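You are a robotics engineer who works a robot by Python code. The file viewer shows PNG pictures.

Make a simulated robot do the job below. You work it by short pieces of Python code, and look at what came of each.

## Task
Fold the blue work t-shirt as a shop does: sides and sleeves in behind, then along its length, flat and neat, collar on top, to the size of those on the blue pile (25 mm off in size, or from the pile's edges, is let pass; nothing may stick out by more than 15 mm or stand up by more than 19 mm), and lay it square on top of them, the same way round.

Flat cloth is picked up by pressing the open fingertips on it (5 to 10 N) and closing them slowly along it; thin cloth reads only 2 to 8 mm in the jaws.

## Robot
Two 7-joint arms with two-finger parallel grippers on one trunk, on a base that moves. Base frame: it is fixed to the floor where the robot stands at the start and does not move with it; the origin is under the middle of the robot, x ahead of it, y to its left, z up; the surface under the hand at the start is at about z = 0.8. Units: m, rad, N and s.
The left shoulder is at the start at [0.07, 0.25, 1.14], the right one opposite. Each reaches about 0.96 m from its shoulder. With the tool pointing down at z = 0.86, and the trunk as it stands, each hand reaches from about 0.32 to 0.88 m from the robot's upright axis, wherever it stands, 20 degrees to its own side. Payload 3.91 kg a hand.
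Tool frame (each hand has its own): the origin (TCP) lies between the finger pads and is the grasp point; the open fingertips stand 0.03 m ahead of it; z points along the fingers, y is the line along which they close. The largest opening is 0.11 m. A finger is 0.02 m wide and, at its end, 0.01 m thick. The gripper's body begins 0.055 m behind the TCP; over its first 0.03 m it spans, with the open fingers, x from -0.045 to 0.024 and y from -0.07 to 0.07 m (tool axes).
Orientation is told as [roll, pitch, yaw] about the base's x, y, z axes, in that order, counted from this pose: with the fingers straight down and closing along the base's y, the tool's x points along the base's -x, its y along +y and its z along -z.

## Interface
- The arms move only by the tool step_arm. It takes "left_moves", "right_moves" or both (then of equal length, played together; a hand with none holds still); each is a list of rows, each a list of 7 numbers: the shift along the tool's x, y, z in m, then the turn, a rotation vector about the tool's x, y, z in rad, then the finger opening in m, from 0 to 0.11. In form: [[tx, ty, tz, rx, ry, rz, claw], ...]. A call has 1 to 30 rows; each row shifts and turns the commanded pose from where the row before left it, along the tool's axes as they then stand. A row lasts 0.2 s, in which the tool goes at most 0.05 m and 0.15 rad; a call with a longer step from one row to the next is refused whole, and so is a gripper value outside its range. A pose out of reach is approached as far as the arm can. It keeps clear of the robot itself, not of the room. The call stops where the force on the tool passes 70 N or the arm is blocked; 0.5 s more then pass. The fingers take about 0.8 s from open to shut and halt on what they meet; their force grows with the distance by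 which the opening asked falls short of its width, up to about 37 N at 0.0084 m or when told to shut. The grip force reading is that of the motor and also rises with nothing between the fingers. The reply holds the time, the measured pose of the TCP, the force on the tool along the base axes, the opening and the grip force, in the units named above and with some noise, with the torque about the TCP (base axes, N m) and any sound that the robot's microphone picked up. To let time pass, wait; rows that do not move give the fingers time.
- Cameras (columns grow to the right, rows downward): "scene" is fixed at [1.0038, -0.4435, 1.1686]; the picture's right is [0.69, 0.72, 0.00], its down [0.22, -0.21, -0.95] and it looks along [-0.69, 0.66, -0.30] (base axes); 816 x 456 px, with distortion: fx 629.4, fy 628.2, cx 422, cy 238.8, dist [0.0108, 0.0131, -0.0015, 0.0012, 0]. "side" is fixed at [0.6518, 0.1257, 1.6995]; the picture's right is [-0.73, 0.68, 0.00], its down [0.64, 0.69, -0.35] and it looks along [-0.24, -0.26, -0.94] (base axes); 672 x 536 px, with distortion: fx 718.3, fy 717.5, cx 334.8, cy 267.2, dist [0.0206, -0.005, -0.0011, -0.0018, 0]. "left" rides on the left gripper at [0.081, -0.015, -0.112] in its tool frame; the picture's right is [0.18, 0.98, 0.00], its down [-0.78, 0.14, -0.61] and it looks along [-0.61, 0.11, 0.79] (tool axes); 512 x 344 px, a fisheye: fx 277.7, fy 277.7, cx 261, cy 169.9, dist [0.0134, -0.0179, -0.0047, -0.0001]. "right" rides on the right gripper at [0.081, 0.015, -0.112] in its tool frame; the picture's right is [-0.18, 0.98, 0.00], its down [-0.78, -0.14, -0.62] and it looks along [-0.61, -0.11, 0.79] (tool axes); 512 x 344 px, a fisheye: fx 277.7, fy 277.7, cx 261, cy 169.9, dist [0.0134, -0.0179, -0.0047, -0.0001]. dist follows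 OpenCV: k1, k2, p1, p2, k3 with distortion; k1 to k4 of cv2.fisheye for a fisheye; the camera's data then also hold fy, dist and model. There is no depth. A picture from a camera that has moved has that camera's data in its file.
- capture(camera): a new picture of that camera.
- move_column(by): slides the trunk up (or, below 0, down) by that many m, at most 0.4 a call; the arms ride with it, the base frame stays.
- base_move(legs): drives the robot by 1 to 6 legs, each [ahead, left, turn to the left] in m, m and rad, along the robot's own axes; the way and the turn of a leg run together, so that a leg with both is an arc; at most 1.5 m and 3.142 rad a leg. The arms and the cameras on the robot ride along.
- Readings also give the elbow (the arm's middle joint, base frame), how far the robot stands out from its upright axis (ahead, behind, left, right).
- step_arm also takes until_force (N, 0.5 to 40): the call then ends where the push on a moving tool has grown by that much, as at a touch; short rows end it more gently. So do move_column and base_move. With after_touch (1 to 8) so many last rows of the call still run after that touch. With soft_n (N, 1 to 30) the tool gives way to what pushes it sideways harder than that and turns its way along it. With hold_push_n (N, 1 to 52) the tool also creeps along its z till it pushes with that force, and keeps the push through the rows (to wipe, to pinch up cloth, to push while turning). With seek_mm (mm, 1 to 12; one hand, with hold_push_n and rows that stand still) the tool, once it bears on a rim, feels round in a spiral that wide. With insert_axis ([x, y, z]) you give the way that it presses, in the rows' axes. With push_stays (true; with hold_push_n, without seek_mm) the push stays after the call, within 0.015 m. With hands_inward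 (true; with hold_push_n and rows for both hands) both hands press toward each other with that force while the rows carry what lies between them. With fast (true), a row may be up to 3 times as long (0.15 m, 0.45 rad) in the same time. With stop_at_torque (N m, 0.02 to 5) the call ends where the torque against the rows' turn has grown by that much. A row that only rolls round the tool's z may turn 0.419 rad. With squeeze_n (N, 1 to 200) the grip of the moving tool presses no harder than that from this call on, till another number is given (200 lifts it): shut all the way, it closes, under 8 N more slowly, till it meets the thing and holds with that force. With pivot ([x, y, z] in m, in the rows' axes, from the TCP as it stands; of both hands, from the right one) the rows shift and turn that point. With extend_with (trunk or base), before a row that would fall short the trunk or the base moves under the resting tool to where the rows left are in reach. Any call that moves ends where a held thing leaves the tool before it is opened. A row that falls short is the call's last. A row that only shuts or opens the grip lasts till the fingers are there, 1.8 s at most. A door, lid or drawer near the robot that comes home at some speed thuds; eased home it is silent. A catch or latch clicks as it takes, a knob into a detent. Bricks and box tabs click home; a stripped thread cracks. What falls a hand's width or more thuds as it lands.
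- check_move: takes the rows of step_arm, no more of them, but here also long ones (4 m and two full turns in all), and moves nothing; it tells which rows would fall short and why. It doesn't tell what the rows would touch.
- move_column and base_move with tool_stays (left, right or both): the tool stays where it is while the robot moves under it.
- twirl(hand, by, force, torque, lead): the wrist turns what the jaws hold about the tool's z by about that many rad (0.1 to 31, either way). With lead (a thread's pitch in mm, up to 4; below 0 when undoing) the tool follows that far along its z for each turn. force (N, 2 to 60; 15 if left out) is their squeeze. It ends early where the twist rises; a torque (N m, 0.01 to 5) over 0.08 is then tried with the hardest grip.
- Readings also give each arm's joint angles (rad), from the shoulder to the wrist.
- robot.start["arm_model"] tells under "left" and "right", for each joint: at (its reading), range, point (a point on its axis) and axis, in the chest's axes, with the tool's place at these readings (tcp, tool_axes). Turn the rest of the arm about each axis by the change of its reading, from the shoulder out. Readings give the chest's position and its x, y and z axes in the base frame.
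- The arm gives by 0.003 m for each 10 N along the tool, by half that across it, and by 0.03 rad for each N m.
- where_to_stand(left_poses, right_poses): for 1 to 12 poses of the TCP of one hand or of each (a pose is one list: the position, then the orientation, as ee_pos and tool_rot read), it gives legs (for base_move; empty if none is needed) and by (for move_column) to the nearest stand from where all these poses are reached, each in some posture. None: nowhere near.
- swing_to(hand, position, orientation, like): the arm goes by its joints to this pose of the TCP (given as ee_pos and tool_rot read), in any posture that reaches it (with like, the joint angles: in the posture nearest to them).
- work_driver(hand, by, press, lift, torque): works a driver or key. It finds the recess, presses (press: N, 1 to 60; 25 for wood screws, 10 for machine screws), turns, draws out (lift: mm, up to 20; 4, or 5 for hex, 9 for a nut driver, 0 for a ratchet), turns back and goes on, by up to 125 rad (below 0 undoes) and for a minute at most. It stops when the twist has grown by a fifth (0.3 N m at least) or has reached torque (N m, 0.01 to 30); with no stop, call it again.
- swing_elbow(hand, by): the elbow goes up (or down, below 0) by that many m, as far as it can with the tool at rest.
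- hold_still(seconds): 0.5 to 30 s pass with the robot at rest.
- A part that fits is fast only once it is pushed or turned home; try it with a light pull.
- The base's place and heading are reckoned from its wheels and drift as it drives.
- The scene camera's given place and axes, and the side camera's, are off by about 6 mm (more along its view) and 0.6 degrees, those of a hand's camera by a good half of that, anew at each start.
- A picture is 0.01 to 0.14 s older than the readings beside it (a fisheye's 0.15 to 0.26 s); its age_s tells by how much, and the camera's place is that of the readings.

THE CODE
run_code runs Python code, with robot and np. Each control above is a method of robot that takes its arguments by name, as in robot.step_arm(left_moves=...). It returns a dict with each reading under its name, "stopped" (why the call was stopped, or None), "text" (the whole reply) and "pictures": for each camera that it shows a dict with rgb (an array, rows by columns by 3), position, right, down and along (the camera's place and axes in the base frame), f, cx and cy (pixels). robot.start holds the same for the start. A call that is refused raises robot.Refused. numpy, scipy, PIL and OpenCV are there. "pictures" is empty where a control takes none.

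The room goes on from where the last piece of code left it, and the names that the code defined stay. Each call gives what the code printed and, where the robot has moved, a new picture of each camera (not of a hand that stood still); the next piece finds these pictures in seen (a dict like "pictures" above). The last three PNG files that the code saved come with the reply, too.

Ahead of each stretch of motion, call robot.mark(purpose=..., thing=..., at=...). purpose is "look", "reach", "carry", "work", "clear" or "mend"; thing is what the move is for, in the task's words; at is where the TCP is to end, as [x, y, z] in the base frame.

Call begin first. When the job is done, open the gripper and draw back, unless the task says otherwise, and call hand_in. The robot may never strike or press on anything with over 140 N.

Request:
begin()

```text
The code runs in /workdir/runs/start0.
time_s: 0.0
left_ee_pos: [0.624, 0.3103, 1.0903]
left_tool_rot: [-0.002, 0.009, 0.004]
left_contact_force: [0.0, 0.0, 0.0]
left_ft_torque: [0.0, 0.0, 0.0]
left_opening: 0.11
left_grasp_force: 0.1
left_joint angles: [1.89, 0.853, -1.665, 1.573, 1.785, -1.719, 0.73]
left_elbow: [0.3351, 0.538, 1.2249]
right_ee_pos: [0.3882, -0.1687, 1.0991]
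right_tool_rot: [0.003, -0.003, 0.005]
right_contact_force: [0.0, 0.0, 0.0]
right_ft_torque: [0.0, 0.0, 0.0]
right_opening: 0.11
right_grasp_force: 0.1
right_joint angles: [1.916, 0.836, -1.456, 2.288, 1.986, -1.688, 1.485]
right_elbow: [0.3351, -0.5331, 1.238]
trunk travel left (down, up): [-0.575, 0.365]
robot x, y, heading: [0.0015, -0.0009, 0.001]
stands out: [0.68, 0.29, 0.61, 0.61]
chest position: [0.0043, 0.0003, 1.1397]
chest axes: [[1.0, 0.0, -0.0037], [0.0, 1.0, -0.0003], [0.0037, 0.0003, 1.0]]
at 0 s; pictures: scene, right, left, side
```

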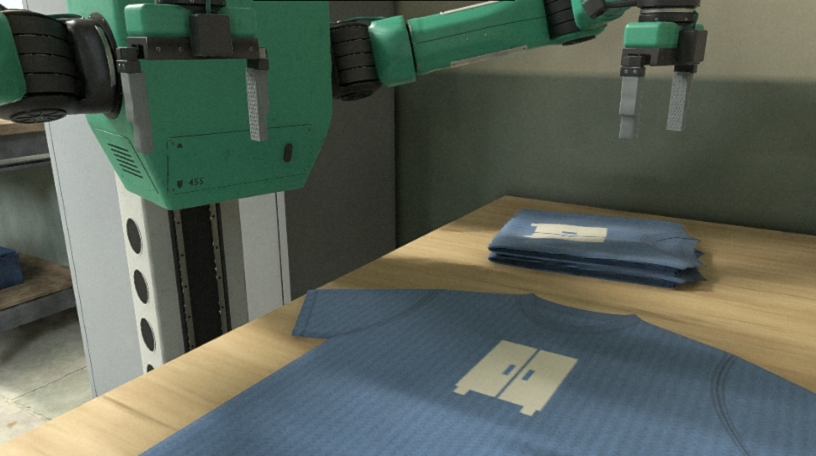

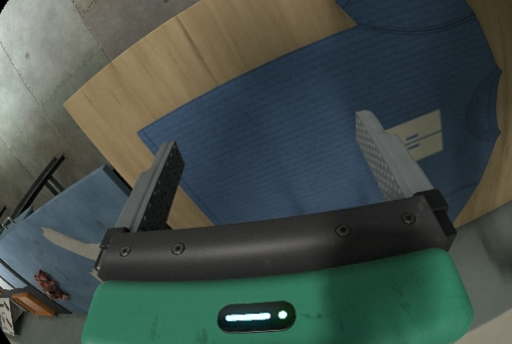

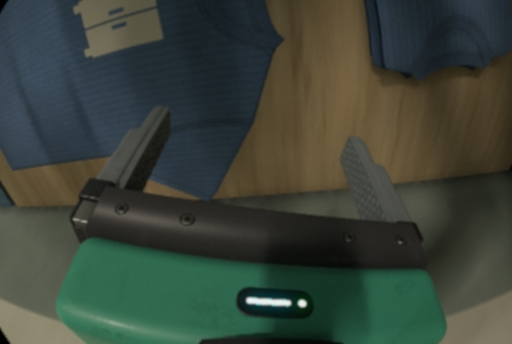

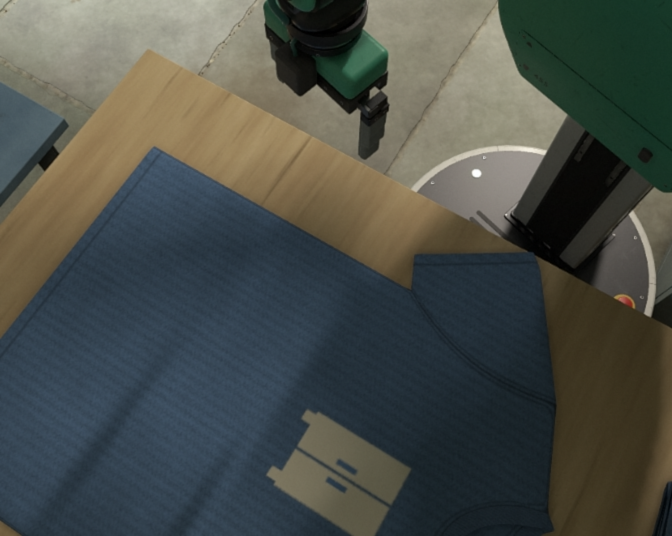

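```python
import cv2, numpy as np, json
from PIL import Image
print(robot.start.keys())
for k,v in robot.start['pictures'].items():
    print(k,{a:(b if a!='rgb' else b.shape) for a,b in v.items()})
print(robot.start['arm_model'])
print([m for m in dir(robot) if not m.startswith('_')])
```

```text
dict_keys(['stopped', 'text', 'time_s', 'left_ee_pos', 'left_tool_rot', 'left_contact_force', 'left_ft_torque', 'left_opening', 'left_grasp_force', 'left_joint angles', 'left_elbow', 'right_ee_pos', 'right_tool_rot', 'right_contact_force', 'right_ft_torque', 'right_opening', 'right_grasp_force', 'right_joint angles', 'right_elbow', 'trunk travel left (down, up)', 'robot x, y, heading', 'stands out', 'chest position', 'chest axes', 'pictures', 'arm_model'])
scene {'position': array([ 1.0038, -0.4435,  1.1686]), 'right': array([0.6889, 0.7249, 0.    ]), 'down': array([ 0.2174, -0.2066, -0.954 ]), 'along': array([-0.6915,  0.6572, -0.2999]), 'f': 629.4, 'cx': 422.0, 'cy': 238.8, 'fy': 628.2, 'dist': array([ 0.0108,  0.0131, -0.0015,  0.0012,  0.    ]), 'model': 'radial', 'age_s': 0.109, 'rgb': (456, 816, 3)}
right {'position': array([ 0.3062, -0.1552,  1.2113]), 'right': array([0.1726, 0.9849, 0.0048]), 'down': array([ 0.7727, -0.1384,  0.6194]), 'along': array([ 0.6108, -0.1032, -0.7851]), 'f': 277.7, 'cx': 261.0, 'cy': 169.9, 'fy': 277.7, 'dist': array([ 0.0134, -0.0179, -0.0047, -0.0001]), 'model': 'fisheye', 'age_s': 0.186, 'rgb': (344, 512, 3)}
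left {'position': array([0.544 , 0.2959, 1.2029]), 'right': array([-1.820e-01,  9.833e-01, -3.000e-04]), 'down': array([0.7796, 0.1445, 0.6095]), 'along': array([ 0.5993,  0.1107, -0.7928]), 'f': 277.7, 'cx': 261.0, 'cy': 169.9, 'fy': 277.7, 'dist': array([ 0.0134, -0.0179, -0.0047, -0.0001]), 'model': 'fisheye', 'age_s': 0.177, 'rgb': (344, 512, 3)}
side {'position': array([0.6518, 0.1257, 1.6995]), 'right': array([-0.7319,  0.6814,  0.    ]), 'down': array([ 0.638 ,  0.6853, -0.3512]), 'along': array([-0.2393, -0.2571, -0.9363]), 'f': 718.3, 'cx': 334.8, 'cy': 267.2, 'fy': 717.5, 'dist': array([ 0.0206, -0.005 , -0.0011, -0.0018,  0.    ]), 'model': 'radial', 'age_s': 0.104, 'rgb': (536, 672, 3)}
{'left': {'at': [1.88932, 0.85294, -1.66557, 1.57341, 1.786, -1.71897, 0.73007], 'range': [[-1.15192, 2.96706], [-0.40143, 2.56563], [-2.56563, 2.56563], [0.03491, 2.51327], [-2.86234, 2.86234], [-2.00713, 2.00713], [-3.00197, 3.00197]], 'point': [[0.0658, 0.1741, 0.0006], [0.0658, 0.2497, 0.0006], [0.1406, 0.3401, 0.0257], [0.3302, 0.5379, 0.087], [0.4302, 0.4752, 0.1086], [0.6163, 0.3099, 0.1456], [0.6162, 0.3098, 0.0906]], 'axis': [[0.0, -1.0, -0.0003], [-0.3167, -0.0002, 0.9485], [-0.6239, -0.7532, -0.2085], [0.2477, 0.0624, -0.9668], [-0.7396, 0.6568, -0.1471], [-0.6643, -0.7475, 0.0023], [0.0019, 0.0014, 1.0]], 'slides': [False, False, False, False, False, False, False], 'tcp': [0.616, 0.3096, -0.0444], 'tool_axes': [[-1.0, -0.0036, 0.0019], [-0.0036, 1.0, -0.0014], [-0.0019, -0.0014, -1.0]]}, 'right': {'at': [1.9162, 0.83601, -1.45491, 2.28795, 1.98566, -1.68738, 1.48545], 'range': [[-1.15192, 2.96706], [-0.40143, 2.56563], [-2.56563, 2.56563], [0.03491, 2.51327], [-2.86234, 2.86234], [-2.00713, 2.00713], [-3.00197, 3.00197]], 'point': [[0.0658, -0.1747, 0.0005], [0.0658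, -0.2503, 0.0005], [0.1414, -0.3393, 0.028], [0.3308, -0.5338, 0.0994], [0.3582, -0.4191, 0.122], [0.3778, -0.1701, 0.1525], [0.3784, -0.1699, 0.0975]], 'axis': [[0.0, -1.0, -0.0003], [0.3421, 0.0002, -0.9397], [0.63, -0.742, 0.2291], [-0.4203, -0.0777, 0.904], [0.078, 0.9895, 0.1213], [0.9967, -0.0799, 0.0108], [0.0112, 0.0041, -0.9999]], 'slides': [False, False, False, False, False, False, False], 'tcp': [0.3799, -0.1693, -0.0375], 'tool_axes': [[-0.9999, -0.0054, -0.0112], [-0.0055, 1.0, 0.0041], [0.0112, 0.0041, -0.9999]]}}
['Refused', 'start']
at 0 s; pictures: none, as the robot has not moved
```

```python
def project(cam, P):
    P=np.asarray(P,float); sh=P.shape[:-1]; P=P.reshape(-1,3)
    d=P-np.array(cam['position'])
    x=d@np.array(cam['right']); y=d@np.array(cam['down']); z=d@np.array(cam['along'])
    k=cam['dist']
    if cam['model']=='fisheye':
        r=np.hypot(x,y); th=np.arctan2(r,z)
        td=th*(1+k[0]*th**2+k[1]*th**4+k[2]*th**6+k[3]*th**8)
        s=td/np.maximum(r,1e-9); u=x*s; v=y*s
        bad=th>1.35
    else:
        bad=z<0.02; z=np.maximum(z,0.02)
        a=x/z;b=y/z;r2=a*a+b*b
        bad|=r2>1.5
        g=1+k[0]*r2+k[1]*r2**2+k[4]*r2**3
        u=a*g+2*k[2]*a*b+k[3]*(r2+2*a*a); v=b*g+k[2]*(r2+2*b*b)+2*k[3]*a*b
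    U=cam['f']*u+cam['cx']; V=cam['fy']*v+cam['cy']
    U[bad]=-1e4;V[bad]=-1e4
    return np.stack([U,V],-1).reshape(*sh,2)
def ray(cam,uv):
    K=np.array([[cam['f'],0,cam['cx']],[0,cam['fy'],cam['cy']],[0,0,1]])
    p=np.array(uv,float).reshape(-1,1,2)
    if cam['model']=='fisheye':
        u=(p[:,0,0]-cam['cx'])/cam['f']; v=(p[:,0,1]-cam['cy'])/cam['fy']; td=np.hypot(u,v); th=td.copy(); k=cam['dist']
        for _ in range(30): th=td/(1+k[0]*th**2+k[1]*th**4+k[2]*th**6+k[3]*th**8)
        s=np.sin(th)/np.maximum(td,1e-9)
        n=np.stack([u*s,v*s,np.cos(th)],-1)
    else:
        q=cv2.undistortPoints(p,K,np.array(cam['dist'])).reshape(-1,2); n=np.c_[q,np.ones(len(q))]
    d=n@np.array([cam['right'],cam['down'],cam['along']])
    return d/np.linalg.norm(d,axis=1,keepdims=True)
def onz(cam,uv,z):
    d=ray(cam,uv); o=np.array(cam['position']); t=(z-o[2])/d[:,2]
    return o+d*t[:,None]
def tri(obs):
    A=np.zeros((3,3));b=np.zeros(3)
    L=[]
    for cam,uv in obs:
        d=ray(cam,uv)[0];o=np.array(cam['position']);M=np.eye(3)-np.outer(d,d);A+=M;b+=M@o;L.append((M,o))
    p=np.linalg.solve(A,b)
    return p,[float(np.linalg.norm(M@(p-o))) for M,o in L]
def ortho(cam,z=0.8,xr=(0.2,1.2),yr=(-0.7,0.8),res=0.0015,grid=True,gain=1.0):
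    # picture: up = +x, left = +y
    xs=np.arange(xr[1],xr[0],-res); ys=np.arange(yr[1],yr[0],-res)
    X,Y=np.meshgrid(xs,ys,indexing='ij')
    uv=project(cam,np.stack([X,Y,np.full_like(X,z)],-1)).astype(np.float32)
    im=cv2.remap(cam['rgb'],uv[...,0],uv[...,1],cv2.INTER_CUBIC)
    im=np.clip(im.astype(float)*gain,0,255).astype(np.uint8)
    if grid:
        ov=im.copy()
        for x in np.arange(np.ceil(xr[0]*10)/10,xr[1],0.1):
            r=int(round((xr[1]-x)/res)); cv2.line(ov,(0,r),(im.shape[1],r),(255,255,0),1); cv2.putText(im,'%.1f'%x,(2,r-2),0,0.45,(255,80,80),1);cv2.putText(ov,'%.1f'%x,(2,r-2),0,0.45,(255,80,80),1)
        for y in np.arange(np.ceil(yr[0]*10)/10,yr[1],0.1):
            c=int(round((yr[1]-y)/res)); cv2.line(ov,(c,0),(c,im.shape[0]),(255,255,0),1); cv2.putText(im,'%.1f'%y,(c+2,12),0,0.45,(255,80,80),1);cv2.putText(ov,'%.1f'%y,(c+2,12),0,0.45,(255,80,80),1)
        im=cv2.addWeighted(im,0.7,ov,0.3,0)
    return im
def save(n,im): Image.fromarray(im).save(n)
S0=robot.start['pictures']
save('a.png',ortho(S0['side'],gain=1.5)); save('b.png',ortho(S0['scene'],gain=1.2))
save('c.png',np.vstack([ortho(S0['left'],gain=1.8),ortho(S0['right'],gain=1.4)]))
```

```text
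at 0 s; pictures: a.png, b.png, c.png
```

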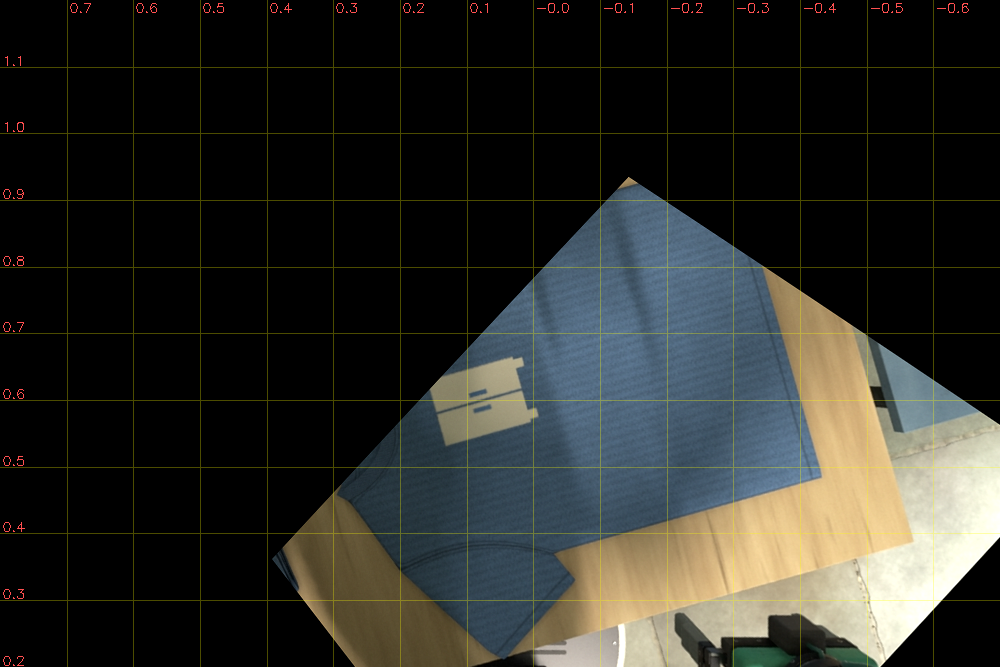

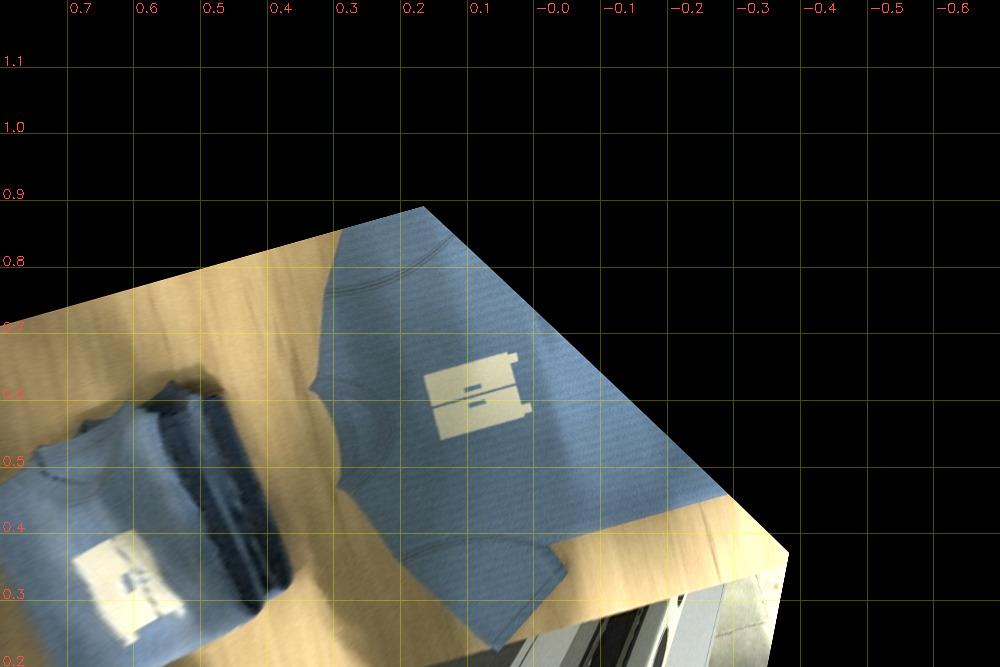

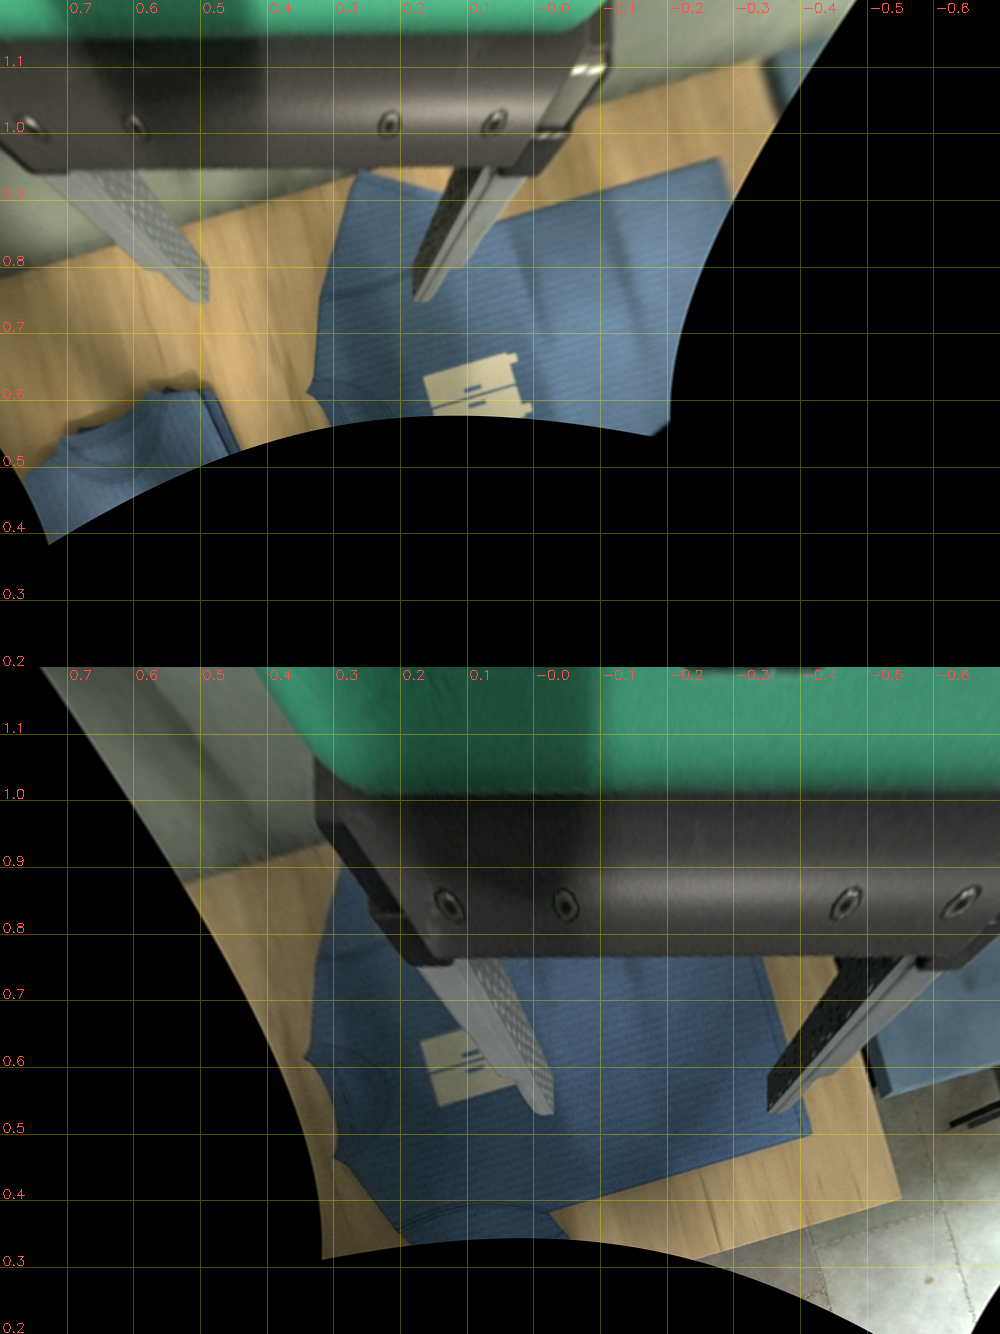

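```python
import time, os
print(os.cpu_count())
r=robot.capture(camera='scene'); print(type(r), r.keys() if hasattr(r,'keys') else r)
def cap(name,n=4):
    ims=[]
    for i in range(n):
        r=robot.capture(camera=name)
        c=r['pictures'][name] if 'pictures' in r else r
        ims.append(c['rgb'].astype(float))
    c=dict(c); c['rgb']=np.clip(np.mean(ims,0)+0.5,0,255).astype(np.uint8); return c
C0={k:cap(k,6) for k in ['scene','side','left','right']}
def zoom(cam,x0,y0,x1,y1,s=4,gain=1.0,step=20,gamma=1.0):
    im=cv2.resize(cam['rgb'][y0:y1,x0:x1],None,fx=s,fy=s,interpolation=cv2.INTER_CUBIC)
    im=(np.clip((im/255.*gain),0,1)**gamma*255).astype(np.uint8)
    if step:
        for x in range((x0//step+1)*step,x1,step):
            c=int((x-x0+0.5)*s); cv2.line(im,(c,0),(c,8),(255,255,0),1); cv2.putText(im,str(x),(c-12,20),0,0.4,(255,255,0),1)
        for y in range((y0//step+1)*step,y1,step):
            c=int((y-y0+0.5)*s); cv2.line(im,(0,c),(8,c),(255,255,0),1); cv2.putText(im,str(y),(10,c+4),0,0.4,(255,255,0),1)
    return im
save('a.png',zoom(C0['scene'],470,185,730,360,5,1.3))
save('b.png',zoom(C0['left'],180,0,512,130,4,2.2))
save('c.png',zoom(C0['side'],380,380,672,536,4,2.2))
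```

```text
2
<class 'dict'> dict_keys(['stopped', 'text', 'taken', 'pictures'])
at 0 s; pictures: a.png, b.png, c.png
```

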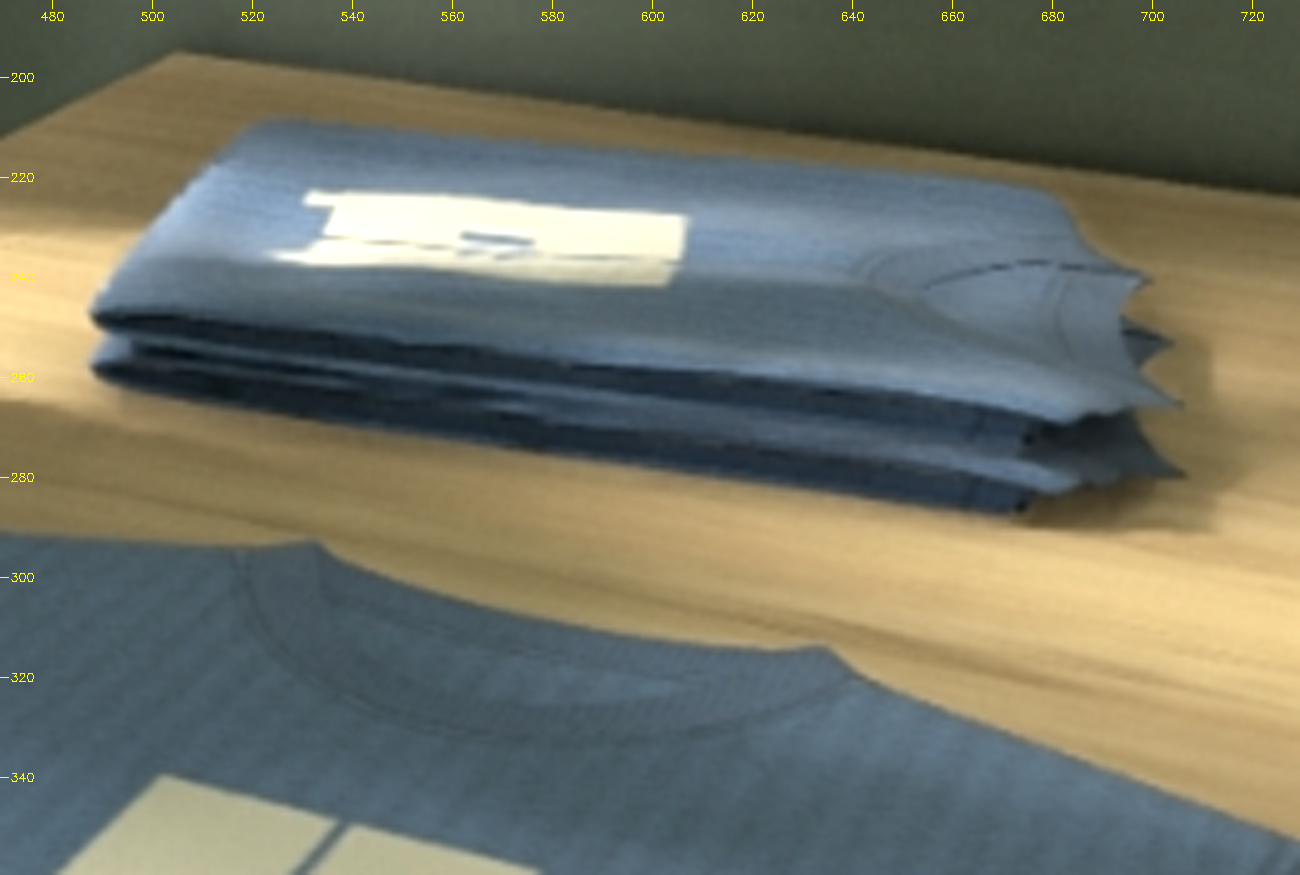

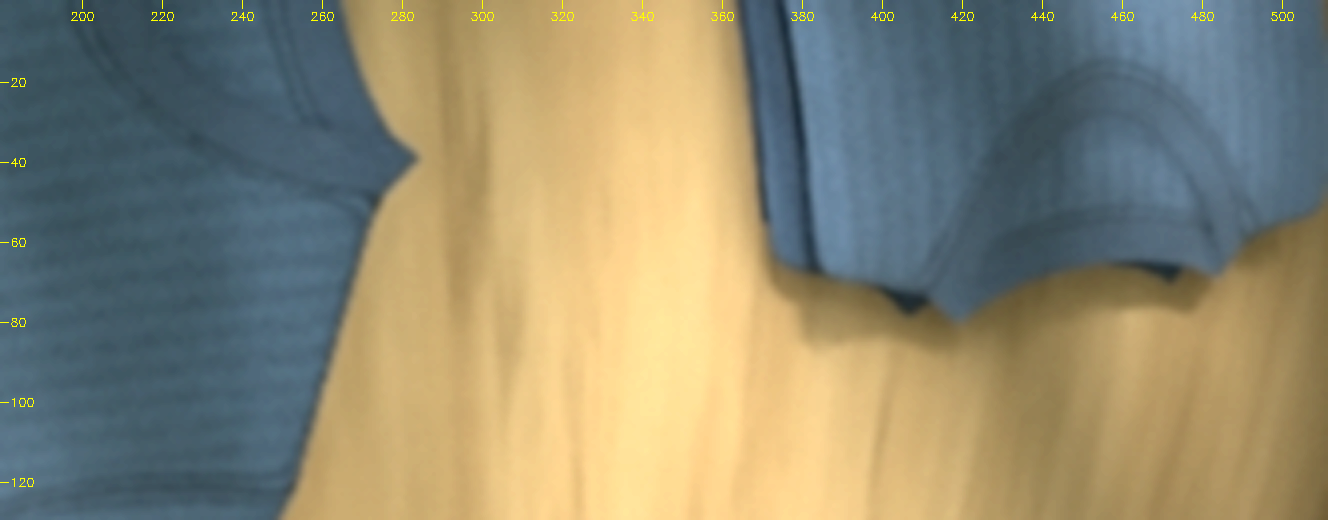

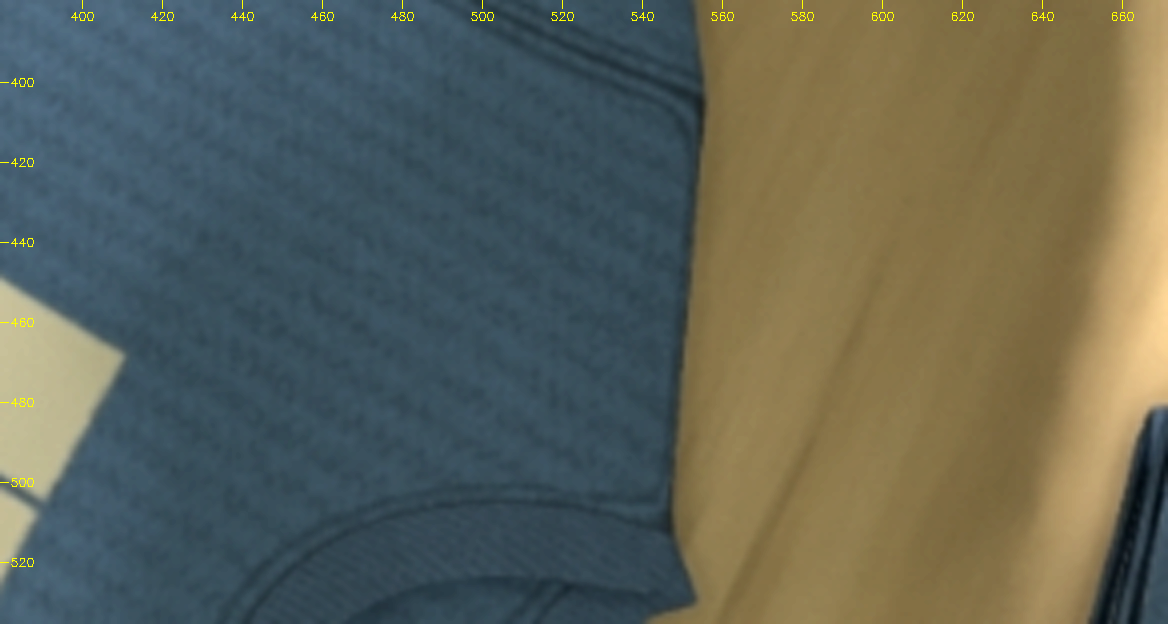

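```python
save('a.png',np.vstack([zoom(C0['scene'],280,280,600,430,4,1.2),zoom(C0['side'],250,395,570,536,4,1.8)]))
save('b.png',np.vstack([zoom(C0['right'],312,0,512,190,5,1.8),zoom(C0['right'],40,0,240,160,5,1.5)]))
save('c.png',zoom(C0['left'],0,0,300,220,4,2.0))
```

```text
at 0 s; pictures: a.png, b.png, c.png
```

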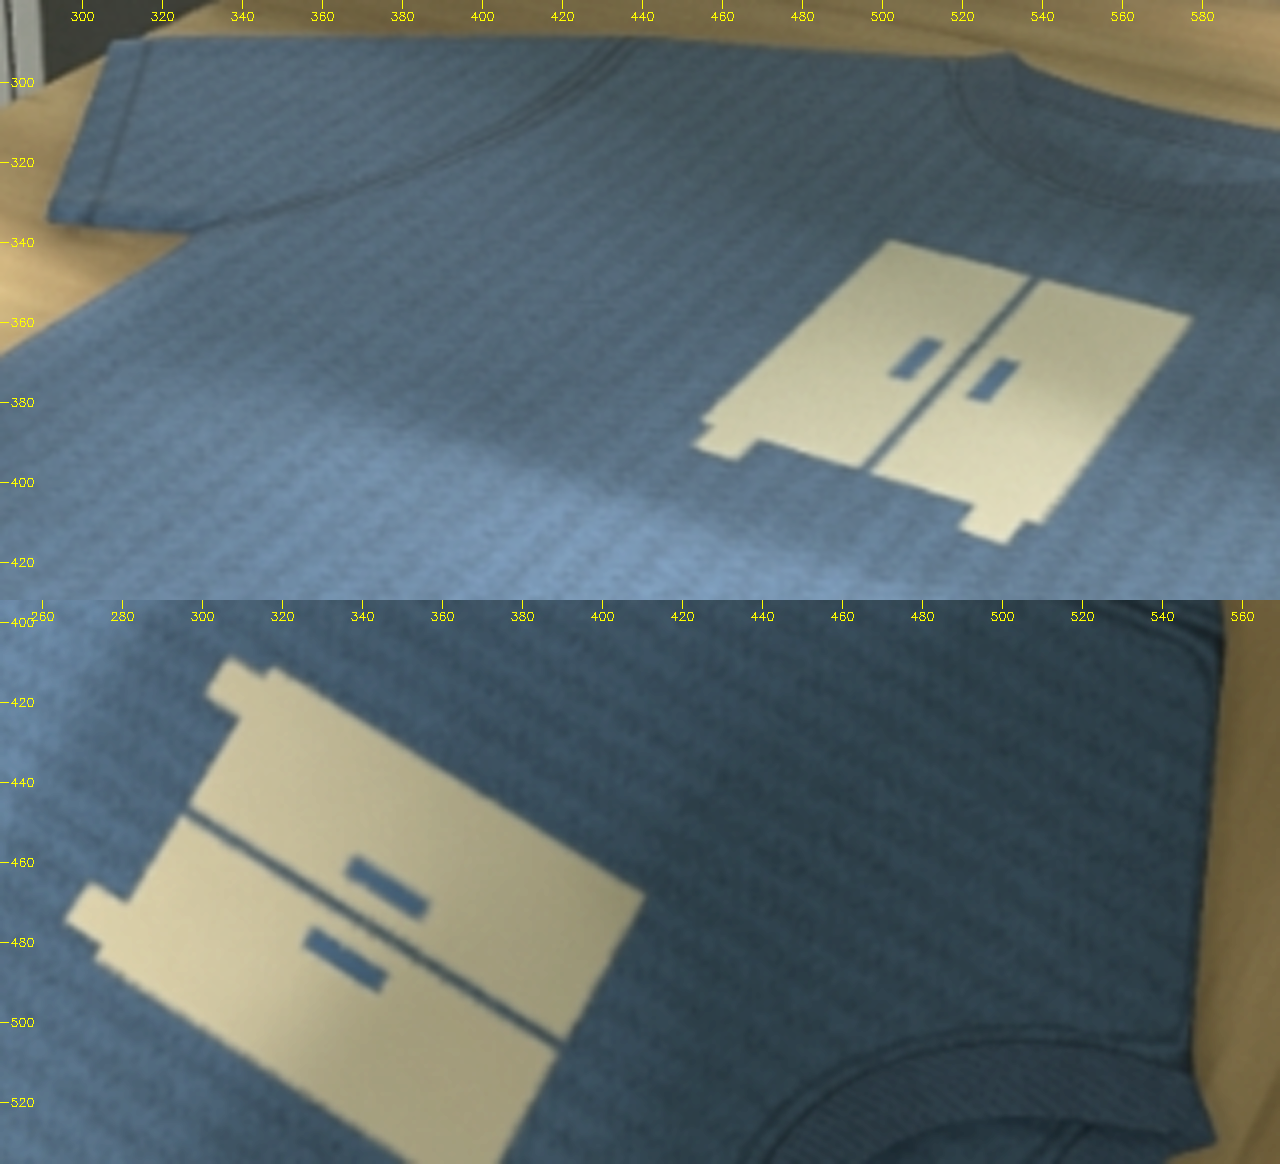

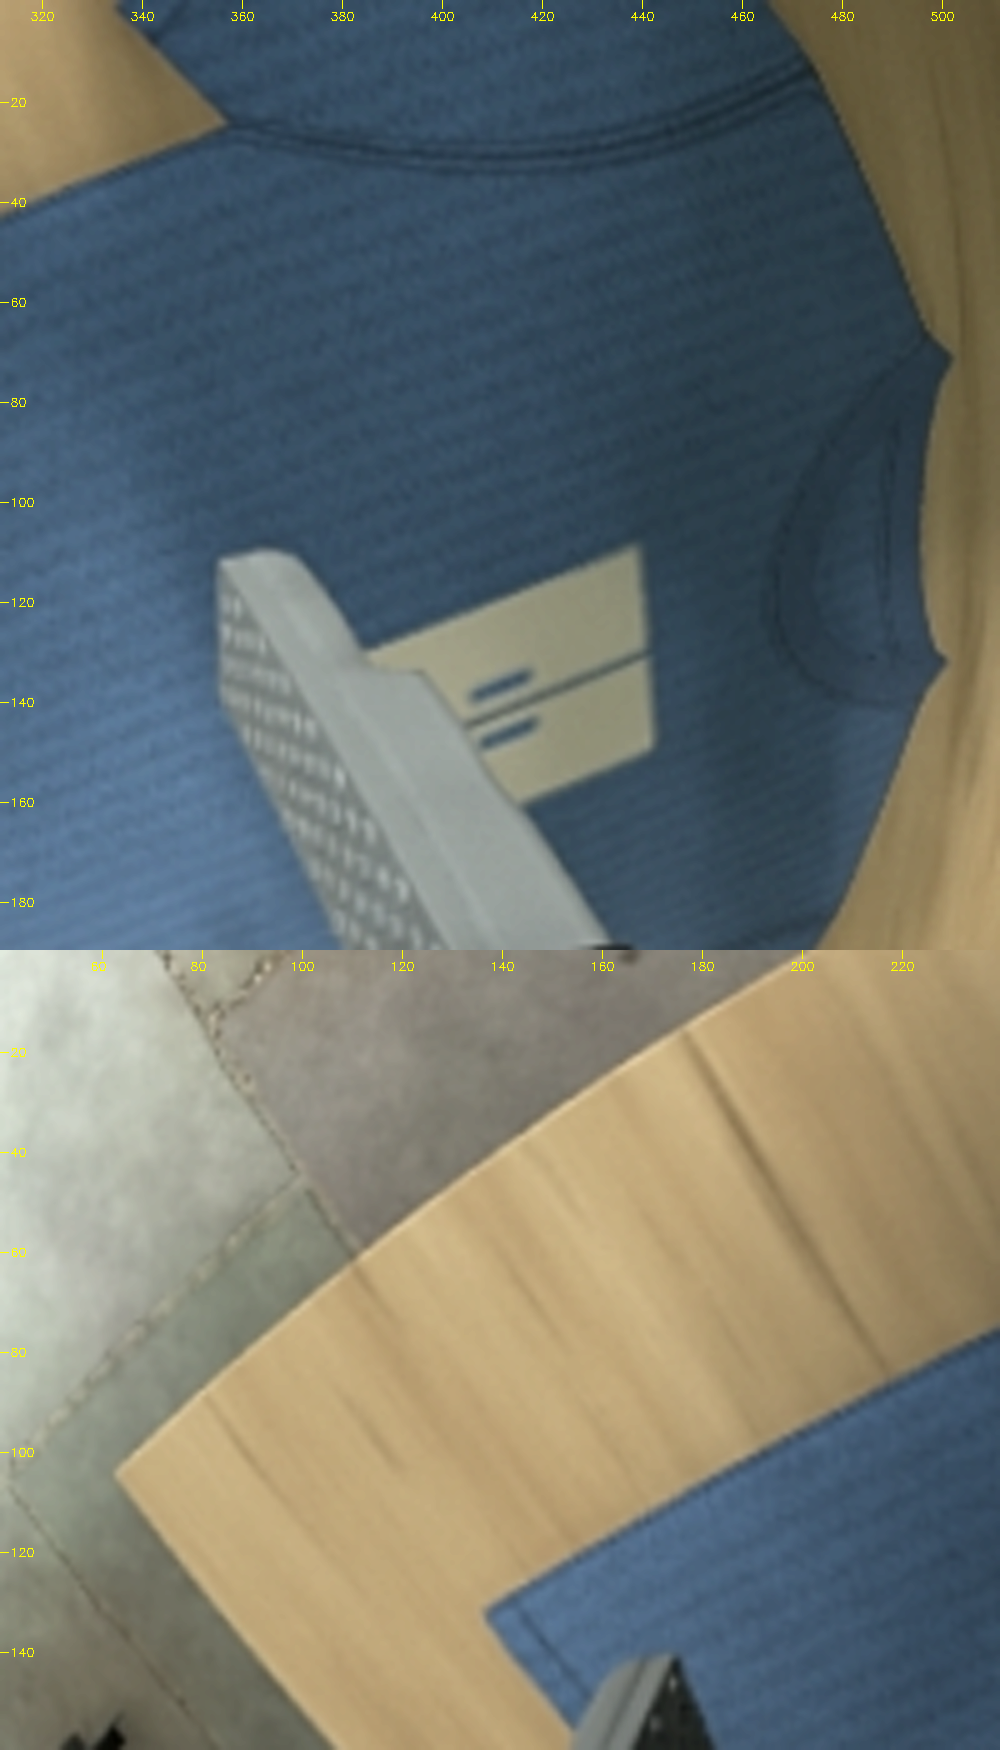

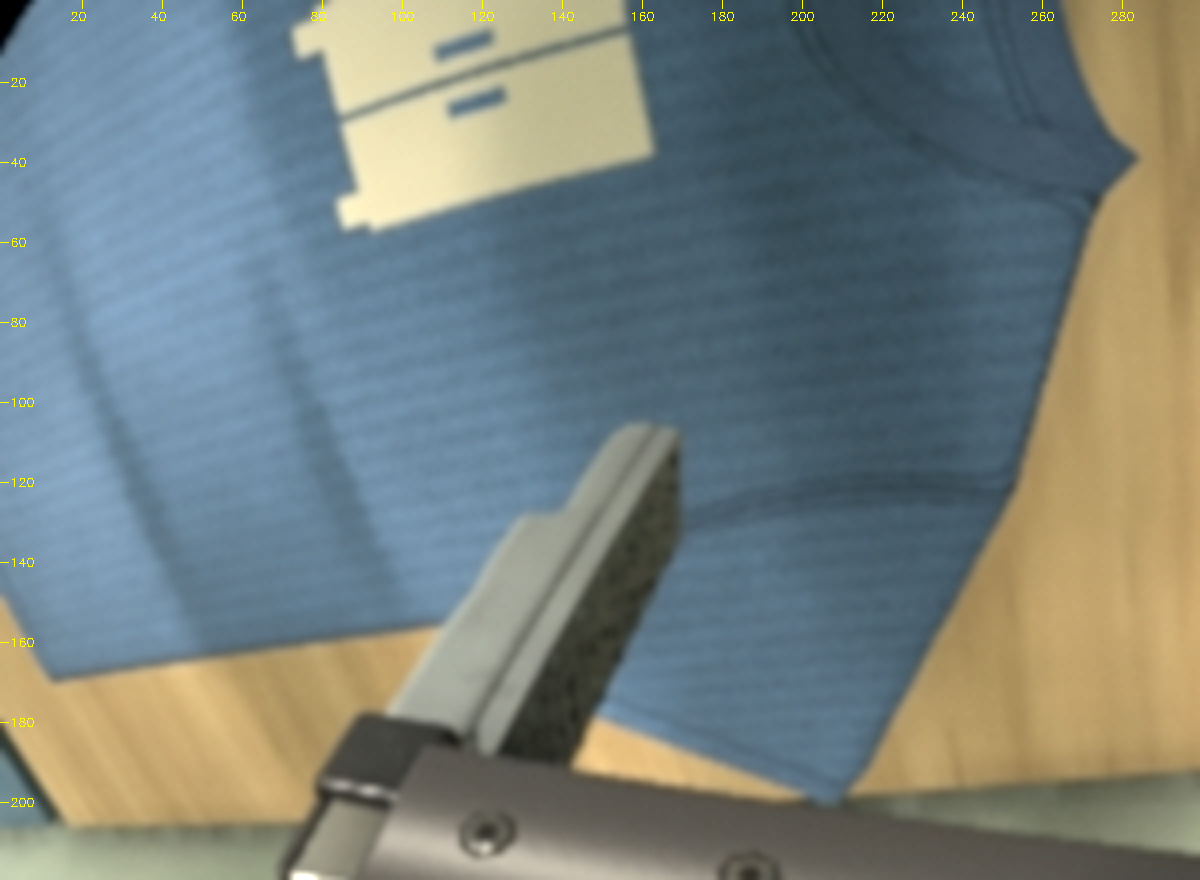

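```python
from scipy.optimize import least_squares
from scipy.spatial.transform import Rotation as Rot
obs={
'ptn':dict(scene=(502.0,339.3),side=(411.3,468.3),right=(439.7,108.1)),
'ptf':dict(scene=(578.0,358.8),right=(442.7,148.9),left=(163.3,38)),
'pbc':dict(scene=(496,397),side=(296,447),left=(84.5,29.5)),
'ptc':dict(scene=(538.5,348.8),side=(390.3,506),right=(441.5,130.3),left=(156.5,6.8)),
'hn':dict(scene=(508.8,369.3),side=(346.3,466.5),right=(411.7,136.9),left=(115.5,10.8)),
'hf':dict(scene=(527.8,374.8),side=(336,484.5),right=(413.3,146.3),left=(118.8,25)),
'pbf':dict(scene=(540.3,410.5),side=(273,484.5),left=(92.8,57.8)),
'pbn':dict(scene=(454.8,384.3),side=(317.8,411)),
'pit':dict(scene=(327.5,338),side=(412,290),right=(357.5,24.5)),
'sl':dict(scene=(291,334.3),side=(414,254)),
'su':dict(scene=(307.5,290),side=(535,252)),
'nn':dict(scene=(533,292.8),side=(553.8,530),right=(502.3,71.1)),
'nf':dict(scene=(634.5,313.7),right=(501.1,131.7),left=(284.3,39)),
'hemn':dict(side=(154,147),right=(136.1,131.9)),
'tc':dict(side=(149,49),right=(62.3,104.3)),
'hemf':dict(left=(12.5,170)),
'A':dict(scene=(706,265.5),left=(419.5,79.5)),
'B':dict(scene=(699,240.5),left=(483.5,68.5)),
'A2':dict(scene=(706.5,279.3),left=(407,78)),
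'B2':dict(scene=(704,253),left=(472.5,69.5)),
}
free=['A','B','A2','B2']
names=list(obs); cams=['scene','side','left','right']
def adj(cam,p):
    c=dict(cam); R=Rot.from_rotvec(p[3:6]).as_matrix()
    c['position']=np.array(cam['position'])+p[:3]
    for k in ['right','down','along']: c[k]=R@np.array(cam[k])
    return c
def unpack(x):
    cs={k:adj(C0[k],x[6*i:6*i+6]) for i,k in enumerate(cams)}
    z=x[24]; P=x[25:].reshape(-1,3)
    return cs,z,P
def res(x):
    cs,z,P=unpack(x); r=[]
    for n,p in zip(names,P):
        for k,uv in obs[n].items(): r+=list((project(cs[k],p)-uv)/0.6)
        if n not in free: r.append((p[2]-(z-(0.004 if n=='tc' else 0)))/0.001)
    for i,k in enumerate(cams):
        s=1 if i<2 else 0.65
        r+=list(x[6*i:6*i+3]/(0.004*s))+list(x[6*i+3:6*i+6]/(0.0065*s))
    r.append((z-0.803)/0.01)
    return np.array(r)
P0=[onz(C0[list(obs[n])[0]],obs[n][list(obs[n])[0]],0.8)[0] for n in names]
s=least_squares(res,np.r_[np.zeros(24),0.8,np.ravel(P0)],x_scale=0.01)
cs,z,P=unpack(s.x); print('z',z,'rms',np.sqrt(np.mean(s.fun**2)))
print(np.round(s.x[:24].reshape(4,6),4))
PT=dict(zip(names,P))
for n in names: print(n,np.round(PT[n],4))
CORR={k:s.x[6*i:6*i+6] for i,k in enumerate(cams)}
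d=PT['pit']-PT['hemn']; print('side angle',np.degrees(np.arctan2(-d[0],d[1])))
d=PT['hemf']-PT['hemn']; print('hem angle',np.degrees(np.arctan2(d[1],d[0])),np.linalg.norm(d))
d=PT['ptc']-PT['pbc']; print('print angle',np.degrees(np.arctan2(-d[0],d[1])))
d=PT['B']-PT['A']; print('pile angle',np.degrees(np.arctan2(-d[0],d[1])),np.linalg.norm(d), np.linalg.norm(PT['nf']-PT['nn']))
```

```text
z 0.8014798780117335 rms 0.42014942445636916
[[ 0.0025 -0.     -0.0013  0.0045  0.0014  0.0068]
 [ 0.0013  0.0019 -0.0045  0.0054 -0.0052  0.0066]
 [-0.0004 -0.0004  0.0027  0.     -0.0004 -0.0029]
 [-0.0012 -0.0003 -0.0002 -0.0016  0.0029 -0.004 ]]
ptn [0.538  0.1384 0.8018]
ptf [0.6344 0.166  0.8015]
pbc [0.6235 0.0259 0.8017]
ptc [0.5867 0.1518 0.802 ]
hn [0.5941 0.0839 0.8016]
hf [0.617  0.0906 0.8014]
pbf [0.6722 0.04   0.8015]
pbn [0.5752 0.0119 0.802 ]
pit [ 0.379  -0.0228  0.8008]
sl [ 0.3415 -0.0552  0.8024]
su [0.2199 0.051  0.8011]
nn [0.4645 0.2999 0.8007]
nf [0.6117 0.3415 0.801 ]
hemn [ 0.4963 -0.4187  0.8011]
tc [ 0.4    -0.5568  0.7976]
hemf [ 0.9647 -0.2789  0.8015]
A [0.6128 0.5638 0.8196]
B [0.546  0.6885 0.8212]
A2 [0.6212 0.5523 0.8007]
B2 [0.5595 0.683  0.801 ]
side angle 16.506862196853806
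hem angle 16.61739011412528 0.4887889241118593
print angle 16.318933066465682
pile angle 28.182336906511686 0.1414280349439688 0.15300844949934833
at 0 s; pictures: none, as the robot has not moved
```

```python
TH=np.radians(16.5); U=np.array([np.cos(TH),np.sin(TH),0]); V=np.array([-np.sin(TH),np.cos(TH),0]); Z=np.array([0,0,1.])
def uv(p): p=np.asarray(p); return np.stack([p@U,p@V,p[...,2]],-1)
def xy(q): q=np.asarray(q,float); return q[...,0:1]*U+q[...,1:2]*V+q[...,2:3]*Z
for n in names: print(n,np.round(uv(PT[n]),4))
def orthoT(cam,z=0.801,ur=(0.15,1.05),vr=(-0.75,0.75),res=0.0012,grid=0.1,gain=1.0,th=None):
    us=np.arange(ur[1],ur[0],-res); vs=np.arange(vr[1],vr[0],-res)
    A,B=np.meshgrid(us,vs,indexing='ij')
    if th is None: th=TH
    W=np.stack([A*np.cos(th)-B*np.sin(th),A*np.sin(th)+B*np.cos(th),np.full_like(A,z)],-1)
    p=project(cam,W).astype(np.float32)
    im=cv2.remap(cam['rgb'],p[...,0],p[...,1],cv2.INTER_CUBIC)
    im=np.clip(im.astype(float)*gain,0,255).astype(np.uint8)
    if grid:
        ov=im.copy(); T=[]
        for x in np.arange(np.ceil(ur[0]/grid)*grid,ur[1],grid):
            r=int(round((ur[1]-x)/res)); cv2.line(ov,(0,r),(im.shape[1],r),(255,255,0),1); T.append(('%.2f'%x,(2,r-2)))
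        for y in np.arange(np.ceil(vr[0]/grid)*grid,vr[1],grid):
            c=int(round((vr[1]-y)/res)); cv2.line(ov,(c,0),(c,im.shape[0]),(255,255,0),1); T.append(('%.2f'%y,(c+2,12)))
        im=cv2.addWeighted(im,0.75,ov,0.25,0)
        for t,q in T: cv2.putText(im,t,q,0,0.42,(255,90,90),1)
    return im
a=[orthoT(cs[k],z=0.835,ur=(0.3,0.9),vr=(0.2,0.7),res=0.0008,grid=0.05,gain=g) for k,g in [('scene',1.2),('left',2)]]
save('a.png',np.hstack(a))
a=[orthoT(cs[k],z=0.803,ur=(0.3,0.9),vr=(0.2,0.7),res=0.0008,grid=0.05,gain=g) for k,g in [('scene',1.2),('left',2)]]
save('b.png',np.hstack(a))
a=orthoT(cs['side'],gain=1.6); b=orthoT(cs['left'],gain=1.8); c=orthoT(cs['scene'],gain=1.2)
m=a.copy(); k=(orthoT(cs['side'],grid=0).sum(2)==0); m[k]=b[k]; k&=(orthoT(cs['left'],grid=0).sum(2)==0); m[k]=c[k]
save('c.png',m)
print(uv(onz(cs['side'],[(668,481),(651,535)],0.81)))
print('table corner',uv(onz(cs['scene'],[(505,195),(816,233)],0.798)))
```

```text
ptn [ 0.5551 -0.0201  0.8018]
ptf [ 0.6554 -0.021   0.8015]
pbc [ 0.6052 -0.1523  0.8017]
ptc [ 0.6056 -0.0211  0.802 ]
hn [ 0.5935 -0.0883  0.8016]
hf [ 0.6173 -0.0883  0.8014]
pbf [ 0.6559 -0.1525  0.8015]
pbn [ 0.5548 -0.152   0.802 ]
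pit [ 0.357  -0.1295  0.8008]
sl [ 0.3118 -0.1499  0.8024]
su [ 0.2254 -0.0136  0.8011]
nn [0.5305 0.1557 0.8007]
nf [0.6835 0.1537 0.801 ]
hemn [ 0.357  -0.5424  0.8011]
tc [ 0.2254 -0.6475  0.7976]
hemf [ 0.8458 -0.5414  0.8015]
A [0.7477 0.3666 0.8196]
B [0.7191 0.5051 0.8212]
A2 [0.7524 0.3531 0.8007]
B2 [0.7304 0.4959 0.801 ]
[[0.41294144 0.24570355 0.81      ]
 [0.47909433 0.25133208 0.81      ]]
table corner [[0.2282213  0.75405891 0.798     ]
 [0.90653838 0.76021782 0.798     ]]
at 0 s; pictures: a.png, b.png, c.png
```

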